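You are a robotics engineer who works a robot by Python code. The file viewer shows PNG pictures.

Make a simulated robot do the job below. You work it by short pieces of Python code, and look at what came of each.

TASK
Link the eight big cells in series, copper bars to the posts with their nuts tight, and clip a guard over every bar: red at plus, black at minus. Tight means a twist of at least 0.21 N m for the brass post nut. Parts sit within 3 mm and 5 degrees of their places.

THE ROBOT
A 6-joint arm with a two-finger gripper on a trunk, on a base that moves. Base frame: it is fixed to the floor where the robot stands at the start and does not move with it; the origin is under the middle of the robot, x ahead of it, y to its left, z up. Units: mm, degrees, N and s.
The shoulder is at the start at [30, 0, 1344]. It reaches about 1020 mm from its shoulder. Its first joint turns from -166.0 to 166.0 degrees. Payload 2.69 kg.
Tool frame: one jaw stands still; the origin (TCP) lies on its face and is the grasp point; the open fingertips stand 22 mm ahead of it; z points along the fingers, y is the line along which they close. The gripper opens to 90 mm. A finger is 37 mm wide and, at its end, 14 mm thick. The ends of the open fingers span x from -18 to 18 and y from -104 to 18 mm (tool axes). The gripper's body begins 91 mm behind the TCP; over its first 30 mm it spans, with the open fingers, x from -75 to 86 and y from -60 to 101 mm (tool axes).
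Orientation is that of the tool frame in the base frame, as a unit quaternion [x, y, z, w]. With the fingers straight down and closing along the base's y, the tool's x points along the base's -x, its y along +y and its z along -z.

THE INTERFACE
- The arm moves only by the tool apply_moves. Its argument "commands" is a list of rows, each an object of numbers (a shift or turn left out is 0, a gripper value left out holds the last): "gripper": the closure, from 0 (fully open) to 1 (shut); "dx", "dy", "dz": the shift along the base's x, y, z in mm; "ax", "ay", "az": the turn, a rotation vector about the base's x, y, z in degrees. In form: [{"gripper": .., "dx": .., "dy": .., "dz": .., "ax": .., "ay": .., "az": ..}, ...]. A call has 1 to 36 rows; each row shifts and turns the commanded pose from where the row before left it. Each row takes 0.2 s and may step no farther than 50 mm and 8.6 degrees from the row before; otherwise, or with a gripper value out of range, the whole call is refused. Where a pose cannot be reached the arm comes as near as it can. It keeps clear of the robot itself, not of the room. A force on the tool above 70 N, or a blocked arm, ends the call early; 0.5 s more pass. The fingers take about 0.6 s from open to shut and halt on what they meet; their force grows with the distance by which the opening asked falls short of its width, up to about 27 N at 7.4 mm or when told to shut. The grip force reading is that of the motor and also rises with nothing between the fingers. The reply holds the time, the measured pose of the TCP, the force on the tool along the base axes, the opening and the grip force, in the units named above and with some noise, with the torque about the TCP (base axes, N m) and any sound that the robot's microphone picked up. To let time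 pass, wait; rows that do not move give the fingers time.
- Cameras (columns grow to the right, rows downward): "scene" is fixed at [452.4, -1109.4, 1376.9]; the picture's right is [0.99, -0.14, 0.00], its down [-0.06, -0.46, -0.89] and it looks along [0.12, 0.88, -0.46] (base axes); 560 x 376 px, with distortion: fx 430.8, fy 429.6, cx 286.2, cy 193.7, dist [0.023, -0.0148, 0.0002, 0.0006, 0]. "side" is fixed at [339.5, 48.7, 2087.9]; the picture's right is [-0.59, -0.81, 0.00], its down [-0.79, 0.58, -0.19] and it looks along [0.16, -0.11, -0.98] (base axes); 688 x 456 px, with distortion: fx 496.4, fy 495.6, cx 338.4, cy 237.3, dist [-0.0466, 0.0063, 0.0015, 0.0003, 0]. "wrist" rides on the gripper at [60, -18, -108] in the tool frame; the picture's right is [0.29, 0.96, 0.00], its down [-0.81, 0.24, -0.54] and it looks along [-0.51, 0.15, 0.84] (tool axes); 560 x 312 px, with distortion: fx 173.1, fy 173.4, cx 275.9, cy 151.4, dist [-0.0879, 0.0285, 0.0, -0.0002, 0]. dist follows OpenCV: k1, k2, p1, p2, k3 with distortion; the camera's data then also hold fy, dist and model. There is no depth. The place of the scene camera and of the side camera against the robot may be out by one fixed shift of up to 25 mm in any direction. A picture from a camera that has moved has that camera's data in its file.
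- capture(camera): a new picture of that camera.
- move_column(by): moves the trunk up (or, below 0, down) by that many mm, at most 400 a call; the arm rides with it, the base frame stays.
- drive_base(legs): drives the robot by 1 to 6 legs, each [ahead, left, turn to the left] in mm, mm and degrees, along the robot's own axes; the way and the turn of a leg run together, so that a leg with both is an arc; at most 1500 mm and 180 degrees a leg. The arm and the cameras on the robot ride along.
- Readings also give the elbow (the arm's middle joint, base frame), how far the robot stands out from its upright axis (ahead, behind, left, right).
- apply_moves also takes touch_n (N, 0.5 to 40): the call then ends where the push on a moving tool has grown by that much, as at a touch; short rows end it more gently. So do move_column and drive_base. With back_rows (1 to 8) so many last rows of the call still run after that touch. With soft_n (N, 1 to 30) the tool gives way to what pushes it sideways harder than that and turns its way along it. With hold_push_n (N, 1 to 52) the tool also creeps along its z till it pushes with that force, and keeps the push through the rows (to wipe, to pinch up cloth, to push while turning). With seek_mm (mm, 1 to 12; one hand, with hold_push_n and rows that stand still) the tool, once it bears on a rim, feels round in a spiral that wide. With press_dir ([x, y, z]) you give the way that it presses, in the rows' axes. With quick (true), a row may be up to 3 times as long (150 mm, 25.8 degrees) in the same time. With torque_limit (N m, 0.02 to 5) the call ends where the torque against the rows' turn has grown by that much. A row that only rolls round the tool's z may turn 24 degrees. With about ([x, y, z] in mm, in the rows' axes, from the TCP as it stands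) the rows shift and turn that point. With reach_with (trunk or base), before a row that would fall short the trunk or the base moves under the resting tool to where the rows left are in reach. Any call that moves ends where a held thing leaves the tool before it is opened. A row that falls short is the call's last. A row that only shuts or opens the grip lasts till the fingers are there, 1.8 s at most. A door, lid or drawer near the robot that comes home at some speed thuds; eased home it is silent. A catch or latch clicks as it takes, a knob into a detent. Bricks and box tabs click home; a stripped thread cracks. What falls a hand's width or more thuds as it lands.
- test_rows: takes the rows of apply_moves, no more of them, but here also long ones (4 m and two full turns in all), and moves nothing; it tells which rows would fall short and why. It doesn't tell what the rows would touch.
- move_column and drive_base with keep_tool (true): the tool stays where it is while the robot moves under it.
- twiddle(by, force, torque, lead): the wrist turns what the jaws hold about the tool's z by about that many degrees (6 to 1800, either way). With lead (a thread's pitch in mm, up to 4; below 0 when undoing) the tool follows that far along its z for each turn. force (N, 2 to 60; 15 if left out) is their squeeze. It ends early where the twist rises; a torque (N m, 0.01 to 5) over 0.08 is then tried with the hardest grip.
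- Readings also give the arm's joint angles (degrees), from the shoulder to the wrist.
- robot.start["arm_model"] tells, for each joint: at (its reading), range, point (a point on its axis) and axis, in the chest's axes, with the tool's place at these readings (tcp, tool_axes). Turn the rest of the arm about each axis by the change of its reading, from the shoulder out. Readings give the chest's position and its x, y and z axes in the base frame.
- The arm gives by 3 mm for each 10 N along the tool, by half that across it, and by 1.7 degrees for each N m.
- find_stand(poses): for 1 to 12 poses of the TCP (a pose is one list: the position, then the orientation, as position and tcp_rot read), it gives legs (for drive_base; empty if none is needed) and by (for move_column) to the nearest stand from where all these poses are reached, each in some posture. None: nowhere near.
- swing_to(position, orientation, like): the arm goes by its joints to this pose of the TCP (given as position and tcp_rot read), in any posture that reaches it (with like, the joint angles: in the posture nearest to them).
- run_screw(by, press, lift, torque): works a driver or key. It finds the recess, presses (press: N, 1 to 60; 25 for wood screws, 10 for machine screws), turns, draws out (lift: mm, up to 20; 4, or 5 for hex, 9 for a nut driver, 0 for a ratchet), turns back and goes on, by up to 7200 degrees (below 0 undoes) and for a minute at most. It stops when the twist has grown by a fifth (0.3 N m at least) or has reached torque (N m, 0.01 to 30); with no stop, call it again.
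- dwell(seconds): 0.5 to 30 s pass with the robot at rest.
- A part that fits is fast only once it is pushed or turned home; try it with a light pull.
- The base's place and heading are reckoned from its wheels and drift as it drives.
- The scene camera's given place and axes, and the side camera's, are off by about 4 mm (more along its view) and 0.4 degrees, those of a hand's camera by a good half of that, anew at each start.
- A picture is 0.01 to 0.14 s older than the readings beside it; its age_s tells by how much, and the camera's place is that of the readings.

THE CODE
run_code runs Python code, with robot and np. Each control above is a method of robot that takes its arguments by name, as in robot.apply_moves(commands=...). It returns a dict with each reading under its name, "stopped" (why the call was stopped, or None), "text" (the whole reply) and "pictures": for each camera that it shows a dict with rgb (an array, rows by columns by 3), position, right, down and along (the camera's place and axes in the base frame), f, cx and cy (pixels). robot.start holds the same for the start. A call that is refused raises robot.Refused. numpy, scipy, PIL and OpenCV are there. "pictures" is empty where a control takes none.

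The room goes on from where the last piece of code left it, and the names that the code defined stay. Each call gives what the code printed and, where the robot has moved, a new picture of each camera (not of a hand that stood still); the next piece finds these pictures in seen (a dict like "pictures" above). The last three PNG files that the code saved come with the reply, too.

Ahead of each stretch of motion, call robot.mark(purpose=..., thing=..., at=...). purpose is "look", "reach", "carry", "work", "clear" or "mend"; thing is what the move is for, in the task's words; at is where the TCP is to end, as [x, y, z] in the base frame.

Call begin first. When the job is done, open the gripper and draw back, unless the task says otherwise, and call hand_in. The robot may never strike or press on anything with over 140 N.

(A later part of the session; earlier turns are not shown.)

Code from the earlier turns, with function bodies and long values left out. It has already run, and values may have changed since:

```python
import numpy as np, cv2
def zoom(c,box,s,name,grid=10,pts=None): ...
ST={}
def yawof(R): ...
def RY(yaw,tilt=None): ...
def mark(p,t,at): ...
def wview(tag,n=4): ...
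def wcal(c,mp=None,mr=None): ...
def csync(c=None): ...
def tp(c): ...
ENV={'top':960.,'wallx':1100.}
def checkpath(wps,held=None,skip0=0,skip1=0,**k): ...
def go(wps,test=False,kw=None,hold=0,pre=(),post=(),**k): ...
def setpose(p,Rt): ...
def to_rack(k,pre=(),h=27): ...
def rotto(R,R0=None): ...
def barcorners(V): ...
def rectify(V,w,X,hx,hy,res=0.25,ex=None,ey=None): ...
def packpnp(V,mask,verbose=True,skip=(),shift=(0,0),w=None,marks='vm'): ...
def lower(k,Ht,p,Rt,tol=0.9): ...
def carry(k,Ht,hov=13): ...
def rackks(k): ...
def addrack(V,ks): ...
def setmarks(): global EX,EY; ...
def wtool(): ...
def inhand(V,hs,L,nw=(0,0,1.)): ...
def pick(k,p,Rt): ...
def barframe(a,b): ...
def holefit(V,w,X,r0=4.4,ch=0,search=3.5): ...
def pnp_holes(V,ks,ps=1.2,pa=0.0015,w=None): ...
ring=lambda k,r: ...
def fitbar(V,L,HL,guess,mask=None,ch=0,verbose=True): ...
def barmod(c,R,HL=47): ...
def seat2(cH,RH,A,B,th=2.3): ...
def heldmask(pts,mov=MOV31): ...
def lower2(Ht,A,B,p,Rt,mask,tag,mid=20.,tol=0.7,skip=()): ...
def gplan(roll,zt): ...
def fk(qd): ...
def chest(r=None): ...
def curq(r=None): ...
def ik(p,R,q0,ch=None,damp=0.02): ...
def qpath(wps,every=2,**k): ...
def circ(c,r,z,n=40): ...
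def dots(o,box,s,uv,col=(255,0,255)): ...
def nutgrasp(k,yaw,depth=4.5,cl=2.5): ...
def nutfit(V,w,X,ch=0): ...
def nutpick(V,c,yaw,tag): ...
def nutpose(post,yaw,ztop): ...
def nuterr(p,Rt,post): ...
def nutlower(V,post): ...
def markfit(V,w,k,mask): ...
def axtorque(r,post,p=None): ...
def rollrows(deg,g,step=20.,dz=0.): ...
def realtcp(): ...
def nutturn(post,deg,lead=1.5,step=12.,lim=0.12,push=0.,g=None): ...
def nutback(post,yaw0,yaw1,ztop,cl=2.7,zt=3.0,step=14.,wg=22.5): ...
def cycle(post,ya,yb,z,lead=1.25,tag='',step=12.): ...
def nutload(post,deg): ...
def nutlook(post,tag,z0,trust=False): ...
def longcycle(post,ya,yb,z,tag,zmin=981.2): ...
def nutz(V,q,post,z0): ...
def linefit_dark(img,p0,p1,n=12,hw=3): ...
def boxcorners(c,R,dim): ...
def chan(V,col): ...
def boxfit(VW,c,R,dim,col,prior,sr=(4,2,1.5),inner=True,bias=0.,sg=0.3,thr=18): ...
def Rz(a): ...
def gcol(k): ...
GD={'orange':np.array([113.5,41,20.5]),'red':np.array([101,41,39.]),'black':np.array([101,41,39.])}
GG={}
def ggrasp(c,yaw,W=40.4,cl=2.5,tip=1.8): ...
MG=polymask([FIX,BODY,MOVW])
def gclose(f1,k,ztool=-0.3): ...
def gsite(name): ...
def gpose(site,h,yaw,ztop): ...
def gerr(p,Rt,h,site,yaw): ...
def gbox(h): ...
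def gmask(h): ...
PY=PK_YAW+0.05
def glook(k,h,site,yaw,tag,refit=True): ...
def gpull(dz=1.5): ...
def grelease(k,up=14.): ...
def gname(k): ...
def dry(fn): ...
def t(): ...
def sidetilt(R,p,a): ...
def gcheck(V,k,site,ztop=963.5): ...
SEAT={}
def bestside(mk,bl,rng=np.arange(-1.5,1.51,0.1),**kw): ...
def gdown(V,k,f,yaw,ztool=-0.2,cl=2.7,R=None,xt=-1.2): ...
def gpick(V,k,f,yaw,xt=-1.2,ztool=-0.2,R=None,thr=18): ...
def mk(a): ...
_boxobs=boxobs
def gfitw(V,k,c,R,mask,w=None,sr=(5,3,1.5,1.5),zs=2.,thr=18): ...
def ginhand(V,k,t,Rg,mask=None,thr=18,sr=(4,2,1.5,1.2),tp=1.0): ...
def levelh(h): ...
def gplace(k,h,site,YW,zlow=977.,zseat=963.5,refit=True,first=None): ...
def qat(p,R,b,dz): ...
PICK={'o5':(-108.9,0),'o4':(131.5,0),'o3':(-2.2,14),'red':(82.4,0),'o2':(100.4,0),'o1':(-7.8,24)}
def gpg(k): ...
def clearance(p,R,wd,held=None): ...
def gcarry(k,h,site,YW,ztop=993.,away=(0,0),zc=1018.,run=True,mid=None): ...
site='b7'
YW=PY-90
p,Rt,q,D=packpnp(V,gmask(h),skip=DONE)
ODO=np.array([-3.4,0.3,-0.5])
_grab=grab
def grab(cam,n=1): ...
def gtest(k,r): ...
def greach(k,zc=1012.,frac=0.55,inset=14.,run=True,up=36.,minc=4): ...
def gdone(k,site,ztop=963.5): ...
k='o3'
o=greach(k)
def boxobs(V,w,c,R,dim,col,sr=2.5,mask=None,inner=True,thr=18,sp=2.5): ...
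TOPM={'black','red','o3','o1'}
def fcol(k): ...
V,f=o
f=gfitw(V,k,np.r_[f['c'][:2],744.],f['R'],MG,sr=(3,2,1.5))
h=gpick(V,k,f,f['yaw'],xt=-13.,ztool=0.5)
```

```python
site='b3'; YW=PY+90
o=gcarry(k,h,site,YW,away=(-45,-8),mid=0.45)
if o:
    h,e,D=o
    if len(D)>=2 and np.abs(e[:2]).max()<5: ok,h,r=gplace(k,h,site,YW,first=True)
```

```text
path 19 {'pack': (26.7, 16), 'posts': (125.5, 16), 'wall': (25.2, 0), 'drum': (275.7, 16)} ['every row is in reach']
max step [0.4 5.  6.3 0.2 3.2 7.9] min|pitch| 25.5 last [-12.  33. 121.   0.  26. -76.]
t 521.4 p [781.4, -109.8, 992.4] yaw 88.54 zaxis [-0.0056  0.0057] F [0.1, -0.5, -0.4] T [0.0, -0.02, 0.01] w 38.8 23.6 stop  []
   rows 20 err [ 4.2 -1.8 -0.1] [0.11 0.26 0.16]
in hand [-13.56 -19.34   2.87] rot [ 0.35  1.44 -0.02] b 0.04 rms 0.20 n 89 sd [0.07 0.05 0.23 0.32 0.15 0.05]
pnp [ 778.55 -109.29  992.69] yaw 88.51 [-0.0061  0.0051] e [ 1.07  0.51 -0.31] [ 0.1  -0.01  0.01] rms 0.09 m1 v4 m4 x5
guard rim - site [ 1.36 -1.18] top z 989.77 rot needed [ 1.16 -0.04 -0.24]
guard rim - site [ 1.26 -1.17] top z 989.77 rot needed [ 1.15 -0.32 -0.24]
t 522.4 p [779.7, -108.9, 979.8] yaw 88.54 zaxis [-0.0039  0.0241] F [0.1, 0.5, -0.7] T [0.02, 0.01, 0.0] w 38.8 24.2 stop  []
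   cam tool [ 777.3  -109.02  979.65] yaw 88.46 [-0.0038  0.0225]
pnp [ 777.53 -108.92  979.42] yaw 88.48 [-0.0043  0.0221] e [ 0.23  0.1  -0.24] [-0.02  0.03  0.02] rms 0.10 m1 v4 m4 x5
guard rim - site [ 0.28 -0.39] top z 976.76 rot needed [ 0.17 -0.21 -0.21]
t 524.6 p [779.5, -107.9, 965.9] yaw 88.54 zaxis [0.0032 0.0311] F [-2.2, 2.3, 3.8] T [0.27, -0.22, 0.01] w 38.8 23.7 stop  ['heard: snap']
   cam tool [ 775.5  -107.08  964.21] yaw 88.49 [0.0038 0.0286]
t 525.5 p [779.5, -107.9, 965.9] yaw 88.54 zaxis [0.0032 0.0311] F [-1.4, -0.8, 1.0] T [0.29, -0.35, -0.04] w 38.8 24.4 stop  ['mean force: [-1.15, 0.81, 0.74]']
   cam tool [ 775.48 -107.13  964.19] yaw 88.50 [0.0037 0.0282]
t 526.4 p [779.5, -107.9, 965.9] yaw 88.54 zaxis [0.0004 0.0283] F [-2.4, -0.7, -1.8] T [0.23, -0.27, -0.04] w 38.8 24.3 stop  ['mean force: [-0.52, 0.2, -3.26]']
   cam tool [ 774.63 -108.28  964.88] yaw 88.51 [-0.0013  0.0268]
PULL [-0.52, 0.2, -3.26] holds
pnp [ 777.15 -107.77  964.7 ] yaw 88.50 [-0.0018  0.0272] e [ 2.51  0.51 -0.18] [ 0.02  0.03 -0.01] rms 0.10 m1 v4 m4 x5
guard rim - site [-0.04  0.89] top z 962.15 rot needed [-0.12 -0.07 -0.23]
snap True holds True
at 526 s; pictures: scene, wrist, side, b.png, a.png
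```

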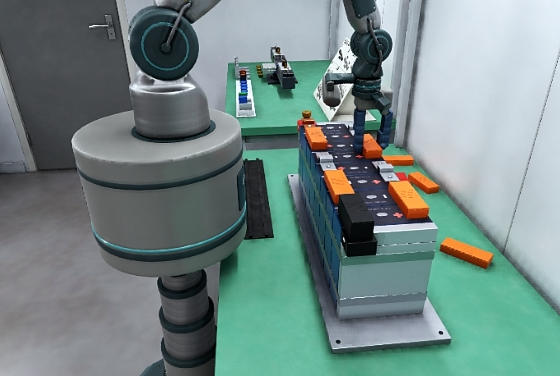

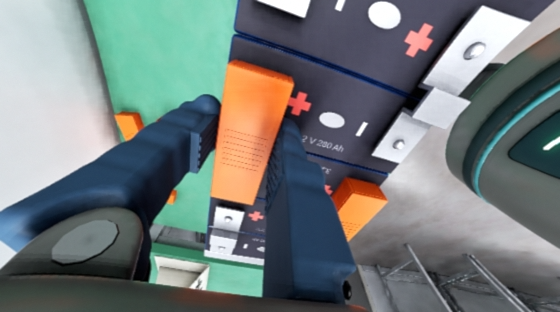

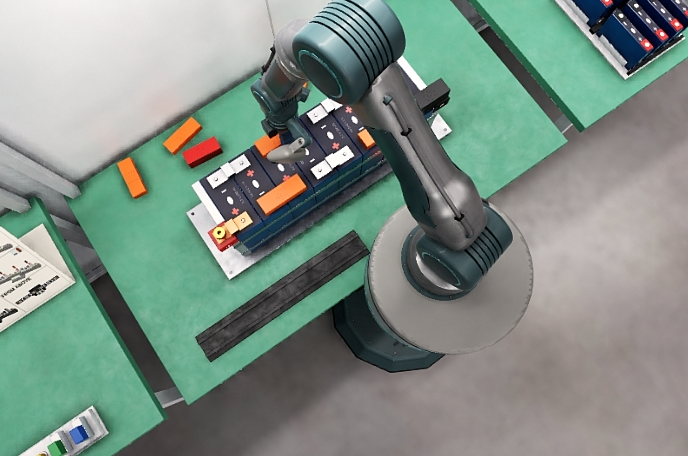

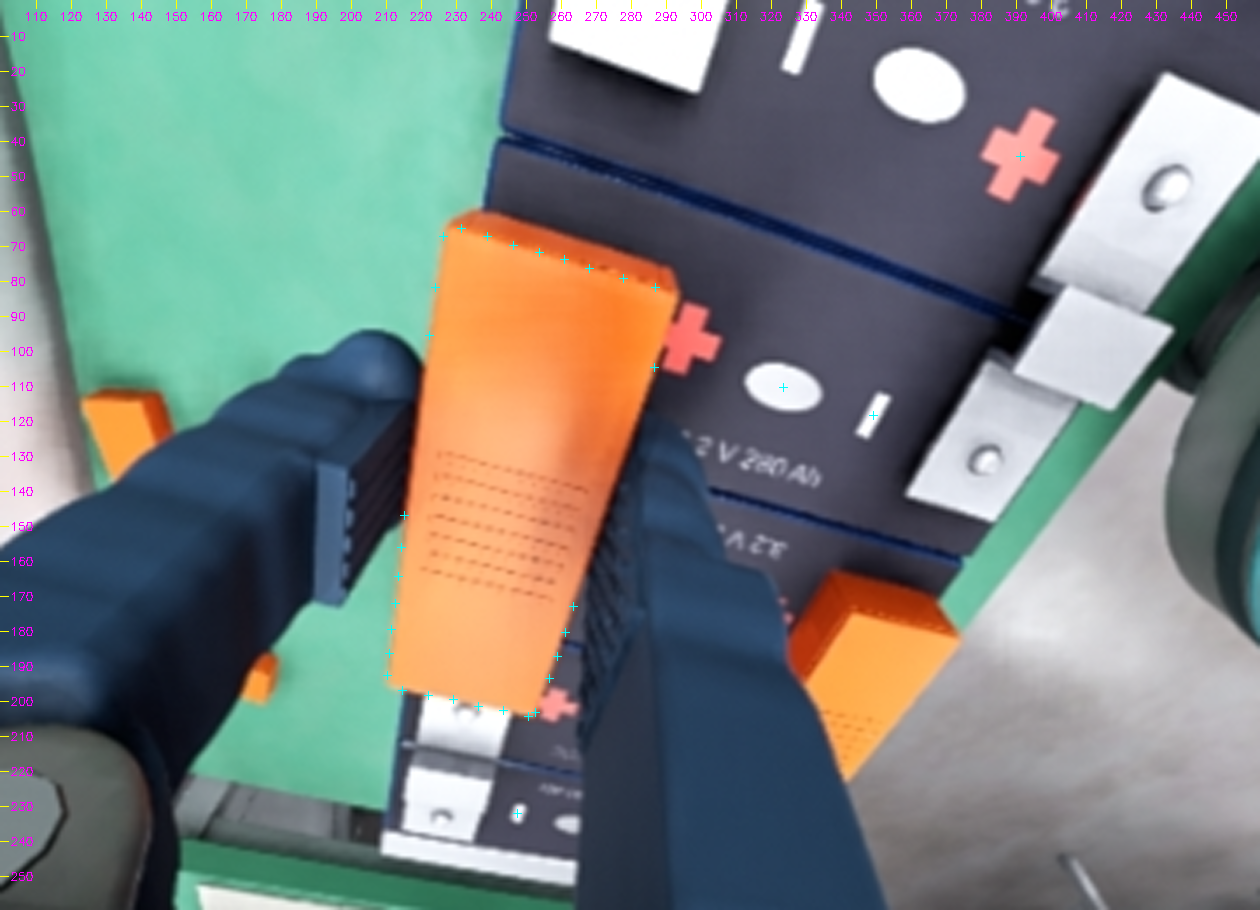

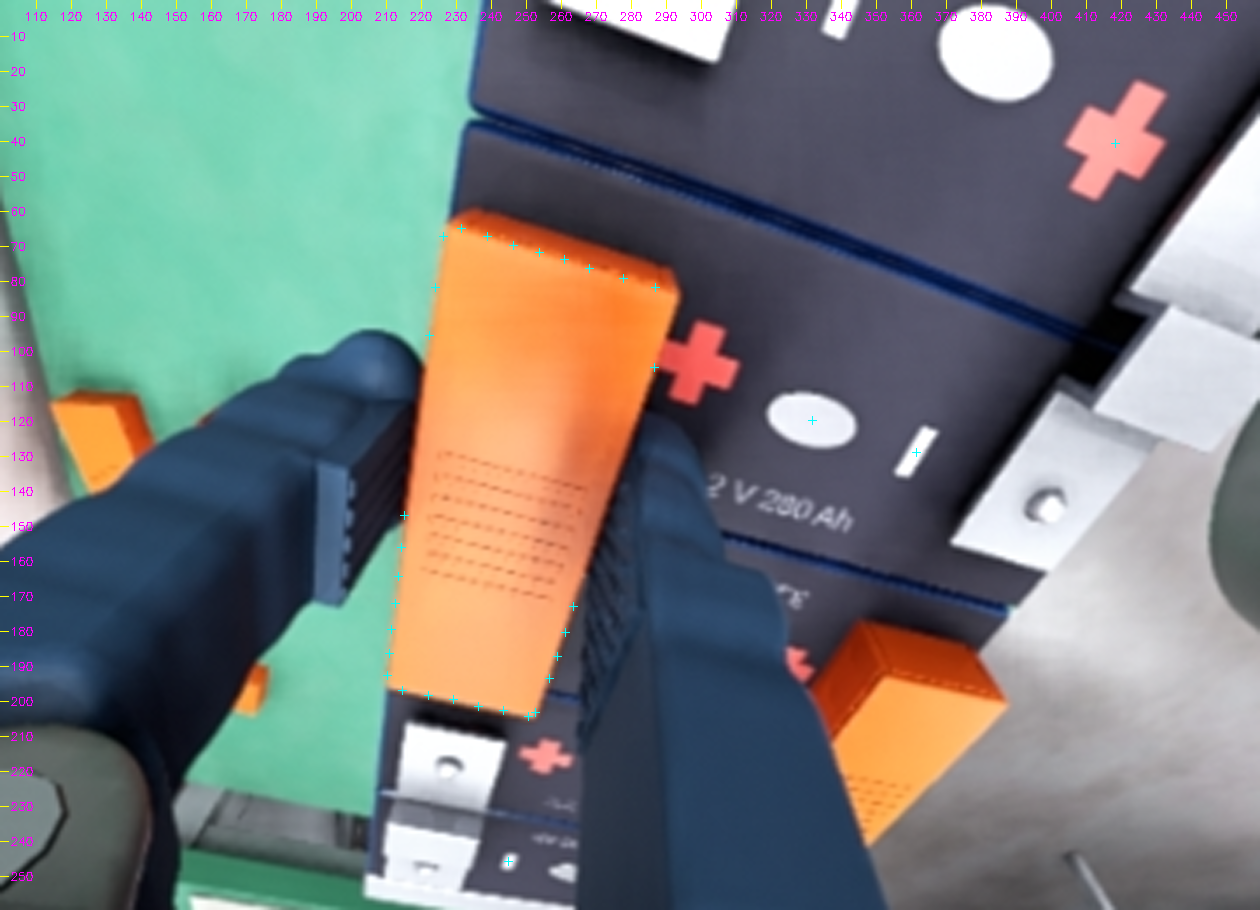

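```python
TOPM.discard('o3')
gdone('o3','b3')
k='o4'; o=greach(k,inset=0.)
```

```text
t 528.3 p [778.2, -108.6, 978.8] yaw 88.53 zaxis [-0.0096  0.027 ] F [0.4, -0.1, -0.8] T [-0.01, 0.01, 0.0] w 52.8 0.1 stop  []
pnp [ 775.41 -108.25  979.1 ] yaw 88.47 [-0.0098  0.0271] e [ 2.3   0.71 -0.03] [0.01 0.02 0.03] rms 0.10 m1 x2 v4 m4 x5
SEATED o3 b3 off [-0.18  0.22 -0.01] top 963.49 rot [-0.38 -0.11  0.18] rms 0.22 n 130
path 15 {'pack': (24.2, 1), 'posts': (155.3, 1), 'wall': (34.3, 14), 'drum': (271.1, 1)} ['every row is in reach']
max step [ 3.1  5.5  7.4  0.9  3.4 10.1] min|pitch| 25.0 last [   8.   75.   68.   -0.   37. -140.]
t 532.3 p [993.1, -300.3, 786.6] yaw 131.84 zaxis [0.0061 0.0038] F [0.7, -0.6, -0.2] T [-0.02, 0.01, -0.02] w 52.8 0.1 stop  []
   rows 16 err [ 5.1  2.9 -0.4] [ 0.22 -0.35  0.34]
o4 c [1001.11 -289.52  743.5 ] yaw -48.73 b 0.07 rms 0.14 n 94 in tool [ -0.68 -15.91  42.48]
at 532 s; pictures: scene, wrist, side, a.png
```

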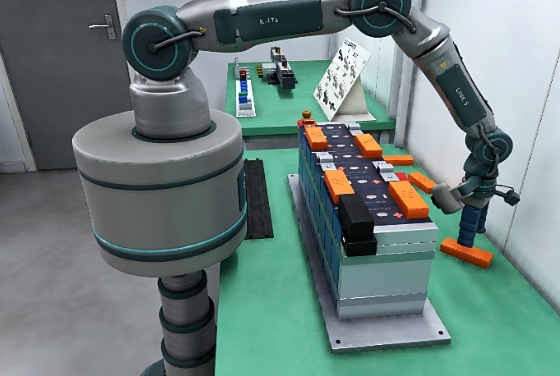

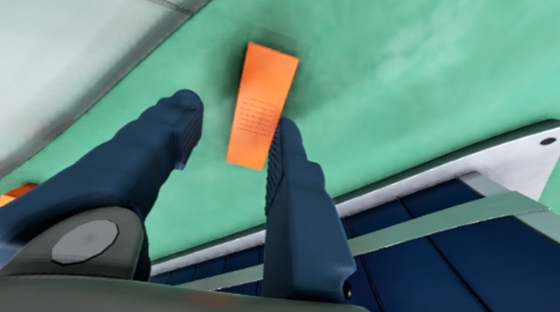

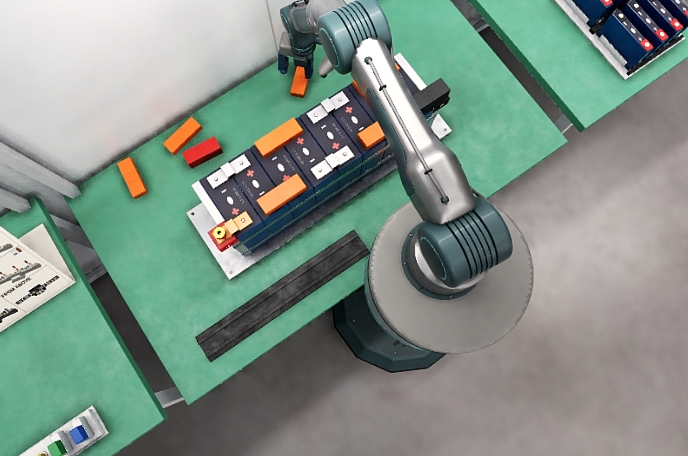

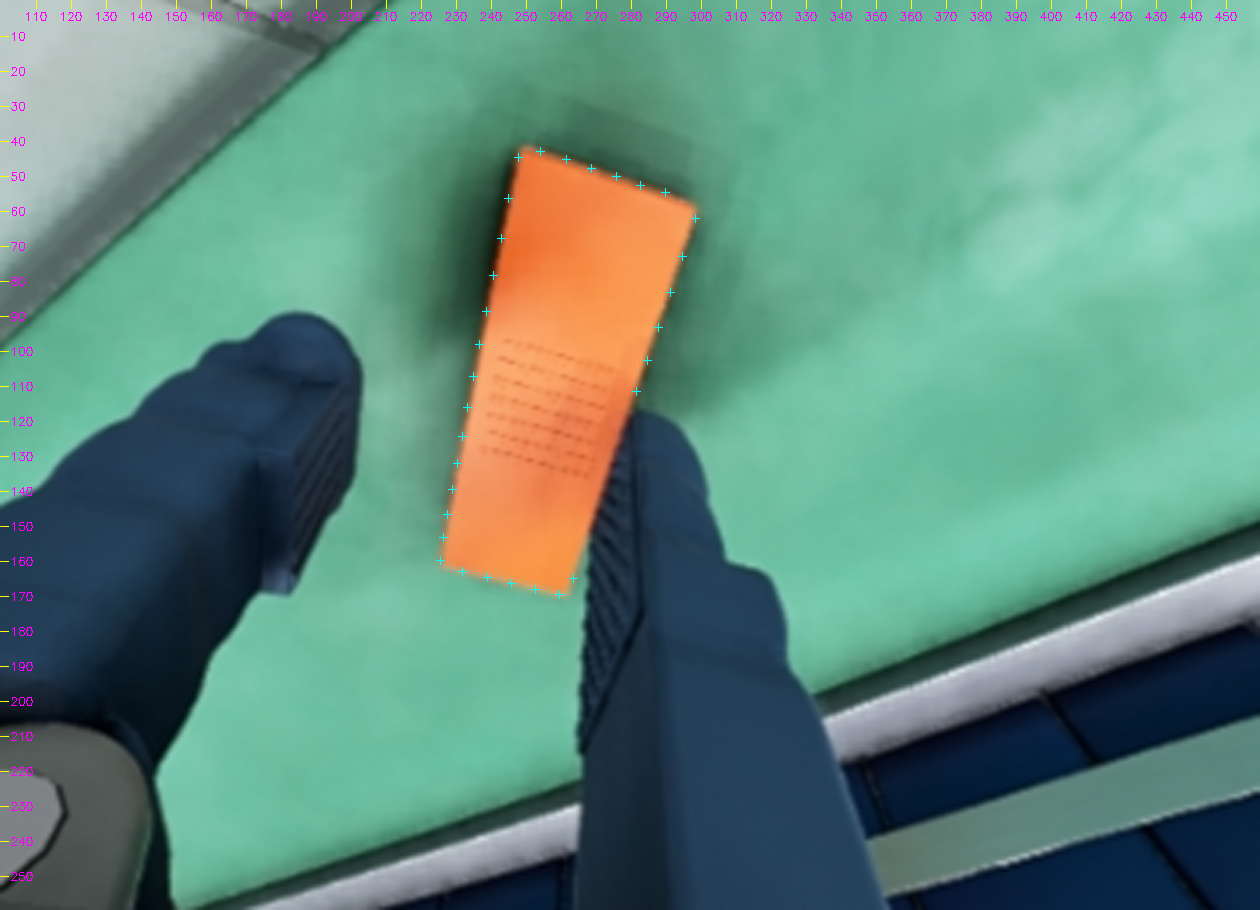

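```python
ODO=np.array([-2.3,0.8,-0.6])
V,f=o; h=gpick(V,k,f,f['yaw']+180,ztool=0.)
site='b5'; YW=PY+90
o=gcarry(k,h,site,YW,away=(-10,5),mid=0.2)
if o:
    h,e,D=o
    if len(D)>=2 and np.abs(e[:2]).max()<5: ok,h,r=gplace(k,h,site,YW,first=True)
```

```text
t 534.7 p [988.8, -306.2, 745.1] yaw 131.33 zaxis [0.0061 0.0038] F [0.1, 0.7, -0.1] T [0.01, 0.0, 0.02] w 52.8 0.0 stop  []
   cam tool [ 985.61 -306.03  744.81] yaw 131.28 [0.0058 0.0033]
o4 c [1001.65 -289.46  743.89] yaw -48.67 b 0.02 rms 0.13 n 114 in tool [ -1.87 -22.98   1.07]
t 536.4 p [989.0, -304.3, 742.9] yaw 131.33 zaxis [-0.0003  0.0089] F [-0.3, -0.5, 0.1] T [0.02, 0.01, 0.0] w 38.8 24.7 stop  ['mean force: [0.15, 0.15, -0.24]']
   cam tool [ 988.58 -304.33  743.56] yaw 131.25 [0.0025 0.0058]
in hand [ -1.79 -19.3   -1.19] rot [-0.22  0.34 -0.04] b -0.01 rms 0.08 n 97 sd [0.06 0.04 0.15 0.37 0.14 0.04]
path 17 {'pack': (25.7, 14), 'posts': (126.2, 14), 'wall': (34.2, 0), 'drum': (264.1, 14)} ['every row is in reach']
max step [0.7 4.9 7.7 0.2 3.8 7.7] min|pitch| 23.9 last [  4.  32. 124.   0.  24. -93.]
t 540.1 p [775.3, -241.1, 992.2] yaw 88.38 zaxis [-0.0014 -0.0014] F [-0.3, 1.1, -0.5] T [-0.01, 0.0, 0.0] w 38.8 24.4 stop  []
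   rows 18 err [ 2.2 -0.7  0.4] [-0.42  0.14  0.12]
in hand [ -1.3  -19.18  -1.55] rot [-0.3  -0.07 -0.04] b 0.01 rms 0.13 n 77 sd [0.07 0.04 0.18 0.38 0.17 0.05]
pnp [ 772.78 -240.53  992.35] yaw 88.33 [-0.001  -0.0026] e [-0.01 -1.08 -0.08] [-0.08  0.04 -0.03] rms 0.07 m3 v6 m6
guard rim - site [-0.59 -0.57] top z 993.87 rot needed [ 0.07 -0.35 -0.08]
guard rim - site [-0.5  -0.57] top z 993.87 rot needed [ 0.08 -0.11 -0.08]
t 541.3 p [776.1, -239.4, 976.4] yaw 88.38 zaxis [-0.0014 -0.0014] F [0.5, 0.6, -0.7] T [-0.03, -0.02, -0.02] w 38.8 24.5 stop  []
   cam tool [ 772.1  -239.36  975.75] yaw 88.38 [-0.0027 -0.0032]
pnp [ 773.04 -240.02  975.84] yaw 88.39 [-0.0031 -0.0037] e [ 0.94 -0.66  0.09] [-0.03  0.02  0.  ] rms 0.04 m3 v6 m6
guard rim - site [-0.29 -0.07] top z 977.32 rot needed [ 0.14 -0.23 -0.14]
t 544.3 p [775.6, -240.7, 962.8] yaw 88.54 zaxis [0.0043 0.0014] F [0.1, 0.6, 0.7] T [0.02, -0.04, -0.01] w 38.8 25.2 stop stopped in row 11: the force on the tool changed by as much as was asked; the commanded pose now lies on the r ['heard: snap']
   cam tool [ 772.51 -239.49  961.91] yaw 88.36 [0.0036 0.0011]
t 545.1 p [775.6, -240.7, 962.9] yaw 88.54 zaxis [0.0043 0.0014] F [0.0, 0.2, -2.9] T [0.02, -0.04, -0.01] w 38.8 24.8 stop  ['mean force: [0.2, 0.46, -2.35]']
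   cam tool [ 772.48 -239.5   961.91] yaw 88.37 [0.0033 0.001 ]
PULL [0.2, 0.46, -2.35] holds
pnp [ 773.29 -239.99  962.37] yaw 88.40 [0.0026 0.0003] e [ 0.81 -0.49  0.46] [-0.04  0.04  0.03] rms 0.06 m3 v6 m6
guard rim - site [0.08 0.05] top z 963.97 rot needed [-0.09  0.09 -0.15]
snap True holds True
at 545 s; pictures: scene, wrist, side, b.png, a.png
```

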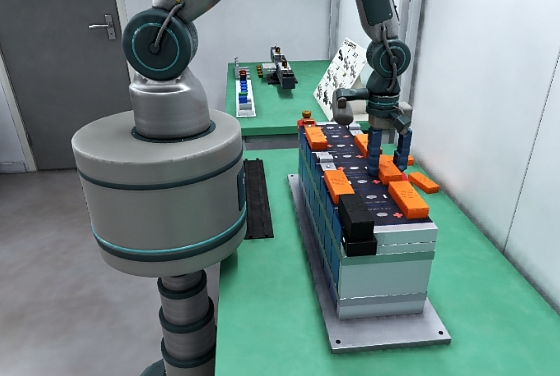

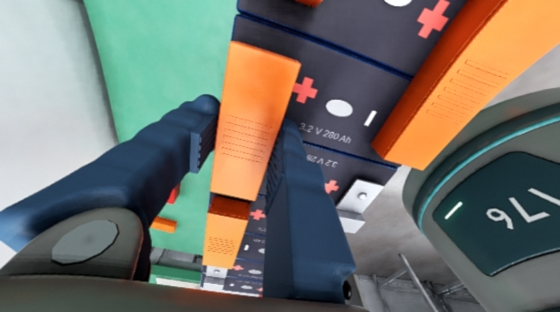

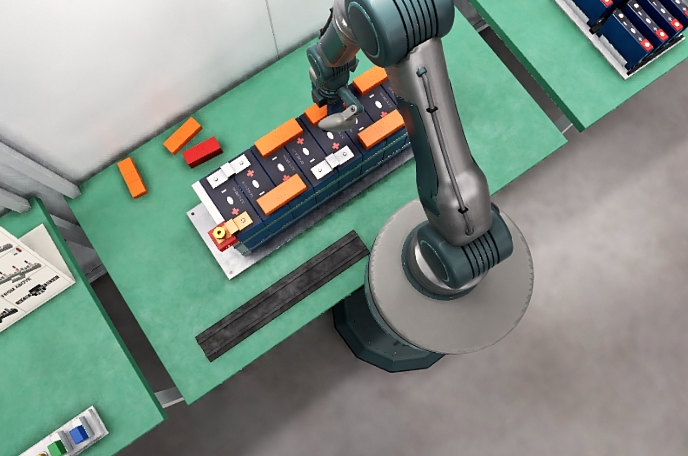

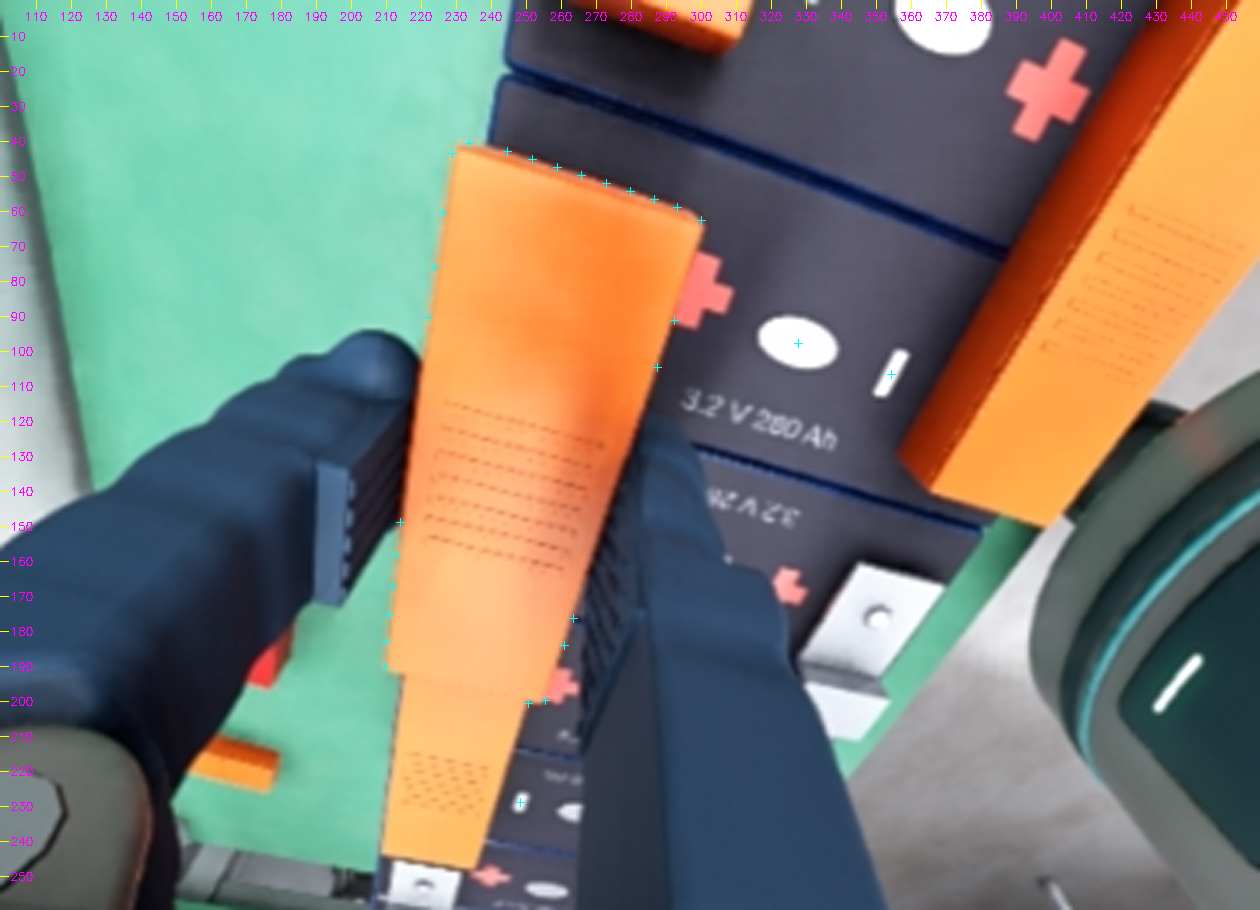

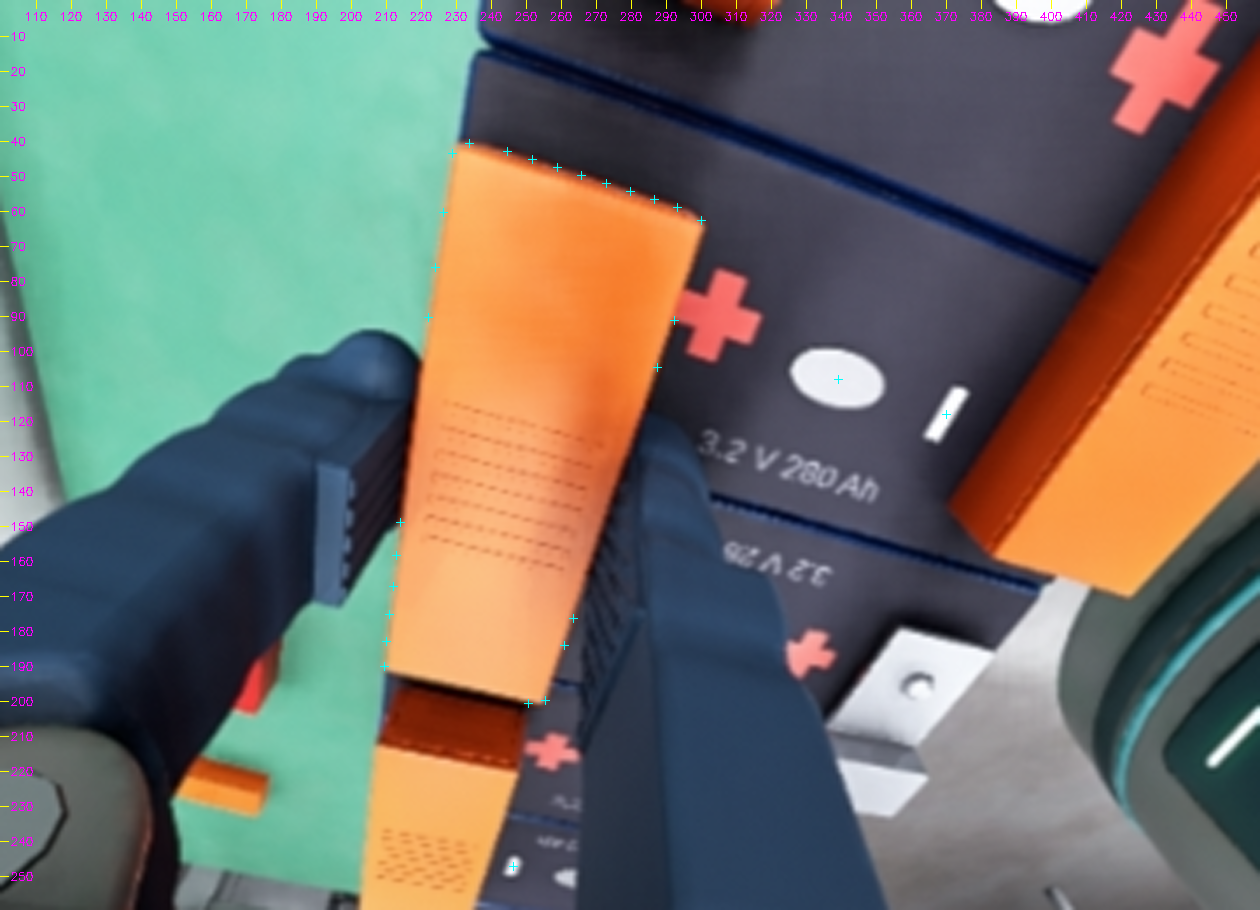

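```python
gdone('o4','b5')
GD['red']=np.array([100.9,39.9,38.8])
GG['red']['c']=np.array([977.,72.3,761.2]); GG['o2']['c']=np.array([1059.,92.5,743.5])
k='red'; o=greach(k,inset=-6.,frac=0.5)
```

```text
t 546.7 p [771.3, -239.9, 977.3] yaw 88.54 zaxis [0.0014 0.0014] F [0.5, 0.8, -0.2] T [0.01, 0.0, 0.0] w 52.7 0.0 stop  []
pnp [ 769.6  -239.74  977.32] yaw 88.37 [0.0016 0.0007] e [ 0.77 -0.9   0.15] [-0.06  0.03 -0.01] rms 0.05 m3 v6 m6
SEATED o4 b5 off [ 0.07 -0.35  0.82] top 964.32 rot [ 0.52 -0.67  0.21] rms 0.13 n 121
path 16 {'pack': (18.0, 13), 'posts': (140.1, 6), 'wall': (88.5, 11), 'drum': (261.0, 1)} ['every row is in reach']
max step [4.1 5.5 7.9 0.4 3.3 5.4] min|pitch| 23.0 last [-24.  76.  62.  -0.  42. -58.]
t 550.9 p [957.7, 74.9, 799.4] yaw 81.97 zaxis [-0.0017 -0.0041] F [-0.9, -1.1, -0.5] T [0.02, 0.0, 0.01] w 52.7 0.0 stop  []
   rows 17 err [ 2.9 -0.4  0.4] [-0.24  0.1  -0.43]
red c [975.75  75.65 760.44] yaw 82.37 b -0.03 rms 0.13 n 116 in tool [ -3.21 -21.62  37.33]
at 551 s; pictures: scene, wrist, side, a.png
```

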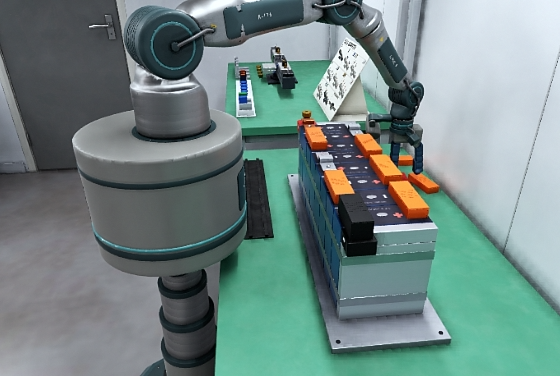

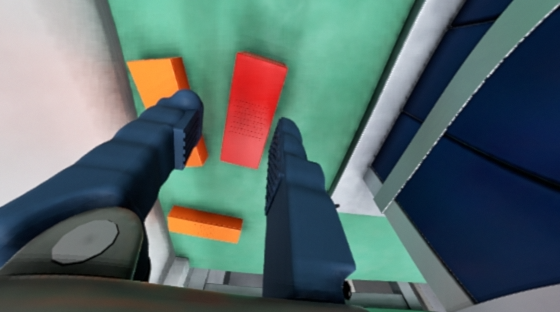

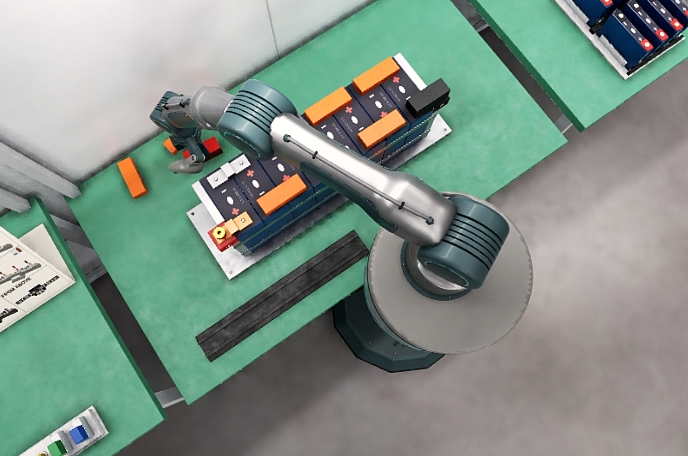

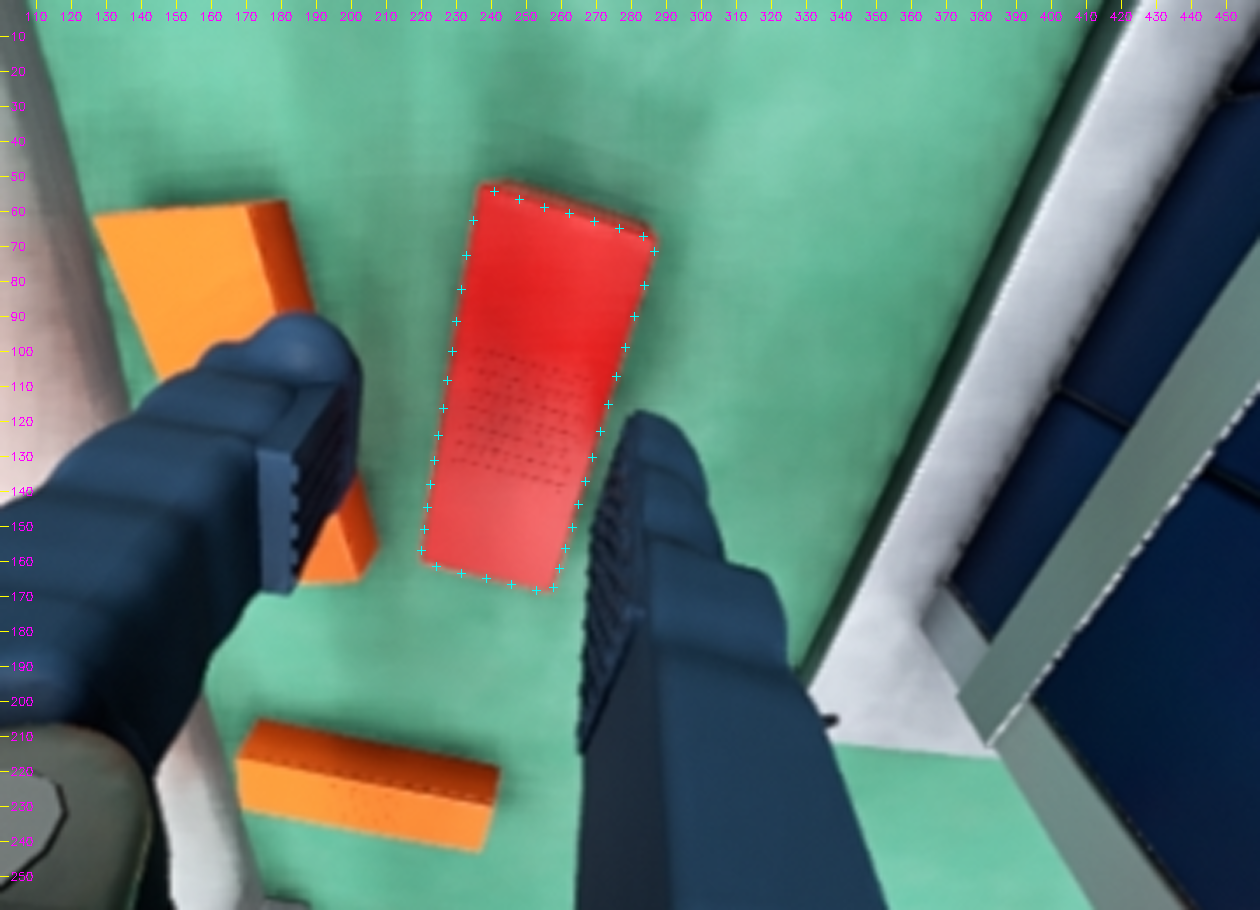

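```python
V,f=o; h=gpick(V,k,f,f['yaw'],ztool=-4.); h0=h
site='PR'; YW=PY+90
o=gcarry(k,h,site,YW,ztop=1023.,away=(6,3),zc=1042.,mid=0.3)
```

```text
t 553.1 p [958.0, 75.5, 757.4] yaw 82.46 zaxis [-0.0017 -0.0041] F [0.1, 0.1, -0.7] T [0.0, 0.01, 0.0] w 52.7 0.1 stop  []
   cam tool [954.45  76.52 757.88] yaw 82.50 [-0.003  -0.0057]
red c [976.15  74.87 762.19] yaw 82.29 b -0.07 rms 0.15 n 114 in tool [ -1.17 -21.71  -4.37]
t 554.5 p [960.1, 74.5, 757.3] yaw 82.54 zaxis [-0.0026  0.003 ] F [-0.1, -0.2, 0.1] T [0.03, -0.02, -0.01] w 38.8 24.8 stop  ['mean force: [0.13, 0.08, 0.59]']
   cam tool [956.32  76.15 756.46] yaw 82.57 [-0.0027  0.0021]
in hand [ -2.37 -19.23  -3.58] rot [ 0.61 -0.26  0.13] b -0.02 rms 0.16 n 95 sd [0.05 0.04 0.17 0.37 0.14 0.05]
path 19 {'pack': (20.7, 0), 'posts': (22.2, 16), 'wall': (84.6, 6), 'drum': (269.6, 16)} ['every row is in reach']
max step [3.  4.9 7.4 0.2 3.4 2.6] min|pitch| 29.8 last [-45.  30. 120.  -1.  30. -43.]
t 558.7 p [664.5, 116.9, 1019.8] yaw 88.22 zaxis [-0.0072 -0.0098] F [-0.5, -0.2, -0.6] T [0.02, 0.0, 0.01] w 38.8 24.2 stop  []
   rows 20 err [3.3 0.9 0.3] [-0.31  0.28 -0.21]
in hand [ -2.31 -19.29  -3.76] rot [ 0.54 -0.47  0.07] b -0.05 rms 0.14 n 94 sd [0.04 0.04 0.17 0.31 0.13 0.05]
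pnp [ 662.85  115.6  1020.55] yaw 88.36 [-0.0069 -0.0089] e [ 1.01 -1.46  0.85] [-0.01 -0.02  0.01] rms 0.04 v1 m1
guard rim - site [ 1.87 -0.51] top z 1024.16 rot needed [ 0.06  0.15 -0.  ]
at 559 s; pictures: scene, wrist, side, a.png, b.png
```

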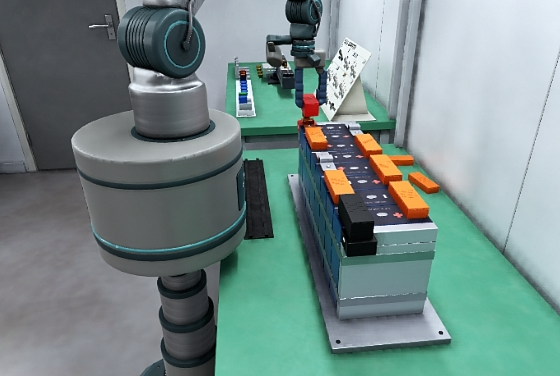

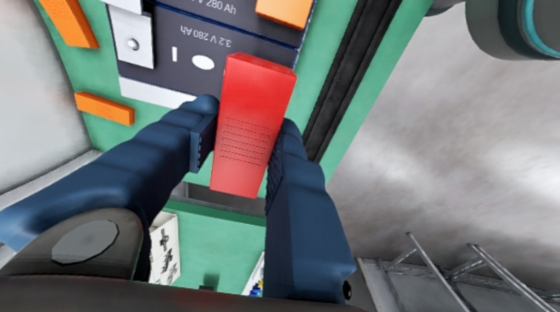

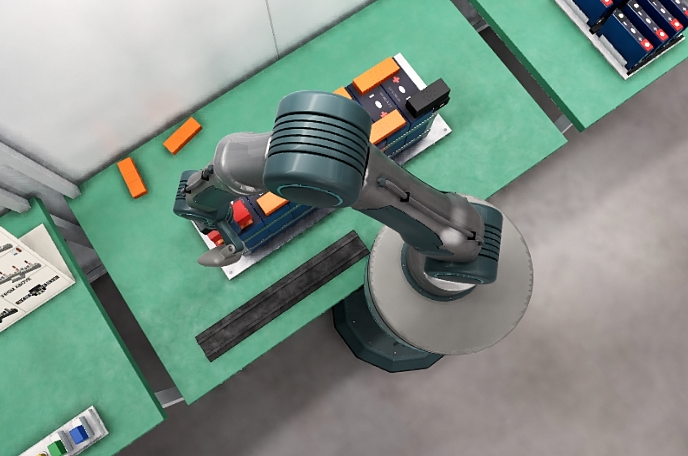

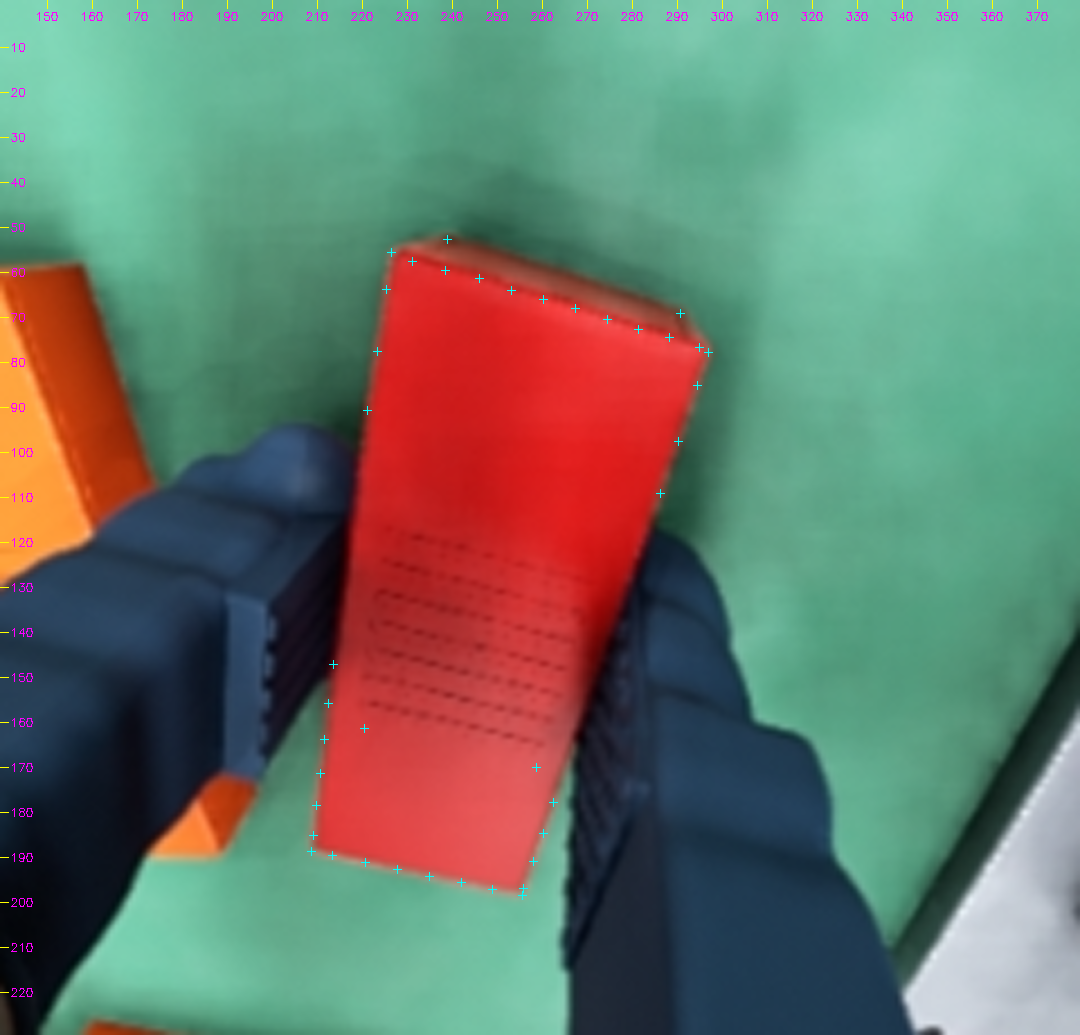

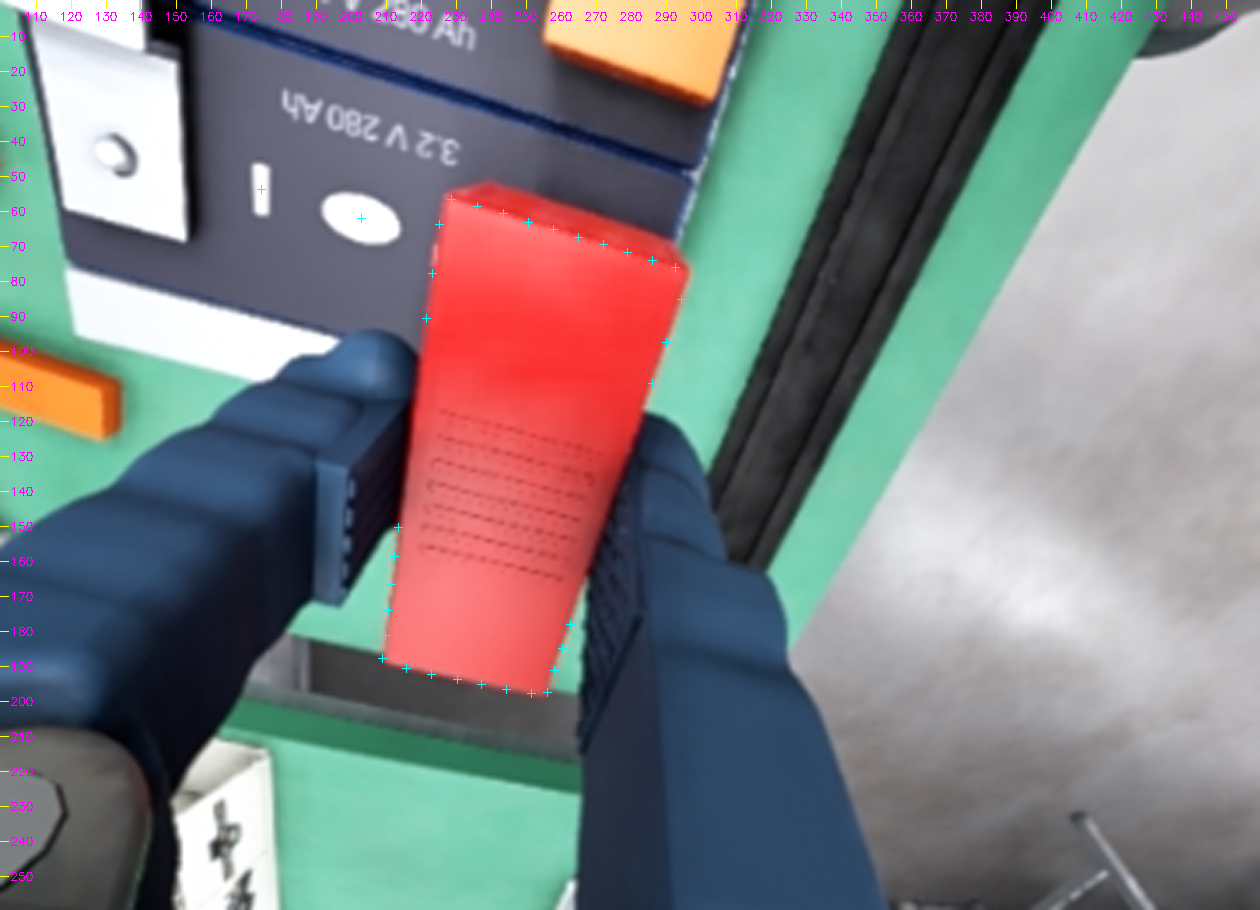

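```python
h,e,D=o
ok,h,r=gplace(k,h,site,YW,zlow=994.,zseat=980.5,refit=False,first=True)
```

```text
guard rim - site [ 1.58 -0.5 ] top z 1024.16 rot needed [ 0.05 -0.28  0.  ]
t 560.5 p [663.0, 116.6, 990.9] yaw 88.22 zaxis [-0.0058 -0.0084] F [0.0, 1.1, -0.7] T [0.02, 0.0, 0.04] w 38.8 24.8 stop  []
   cam tool [659.57 117.18 989.63] yaw 88.37 [-0.0078 -0.0084]
pnp [660.22 115.35 991.4 ] yaw 88.34 [-0.0073 -0.0086] e [ 0.65 -1.83  1.77] [-0.01 -0.03 -0.03] rms 0.03 v1 m1
guard rim - site [-1.06 -0.75] top z 995.01 rot needed [ 0.03 -0.3   0.02]
t 563.2 p [663.4, 116.6, 975.9] yaw 88.38 zaxis [-0.0029 -0.0028] F [-2.2, -1.6, 1.8] T [0.25, -0.13, 0.0] w 38.8 24.2 stop stopped in row 11: the force on the tool changed by as much as was asked; the commanded pose now lies on the r ['heard: snap']
   cam tool [659.95 116.83 976.71] yaw 88.19 [-0.0042 -0.001 ]
t 564.1 p [663.4, 116.6, 975.9] yaw 88.38 zaxis [-0.0029 -0.0028] F [-2.1, 0.3, -4.5] T [0.23, -0.06, -0.05] w 38.8 24.4 stop  ['mean force: [-3.31, -0.08, -1.14]']
   cam tool [660.02 116.82 976.71] yaw 88.21 [-0.0043 -0.001 ]
t 565.0 p [663.4, 116.6, 975.9] yaw 88.38 zaxis [-0.0057 -0.0027] F [-6.0, 0.3, -2.4] T [0.27, -0.12, 0.11] w 38.8 23.9 stop  ['mean force: [-3.87, -0.37, -4.6]']
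   cam tool [659.97 116.83 976.76] yaw 88.20 [-0.0049 -0.002 ]
PULL [-3.87, -0.37, -4.6] holds
pnp [660.66 116.04 977.5 ] yaw 88.22 [-0.0046 -0.002 ] e [ 0.69 -0.79  0.74] [-0.   -0.02  0.02] rms 0.03 v1 m1
guard rim - site [-0.52  0.13] top z 981.17 rot needed [-0.35 -0.14  0.14]
snap True holds True
at 565 s; pictures: scene, wrist, side, a.png
```

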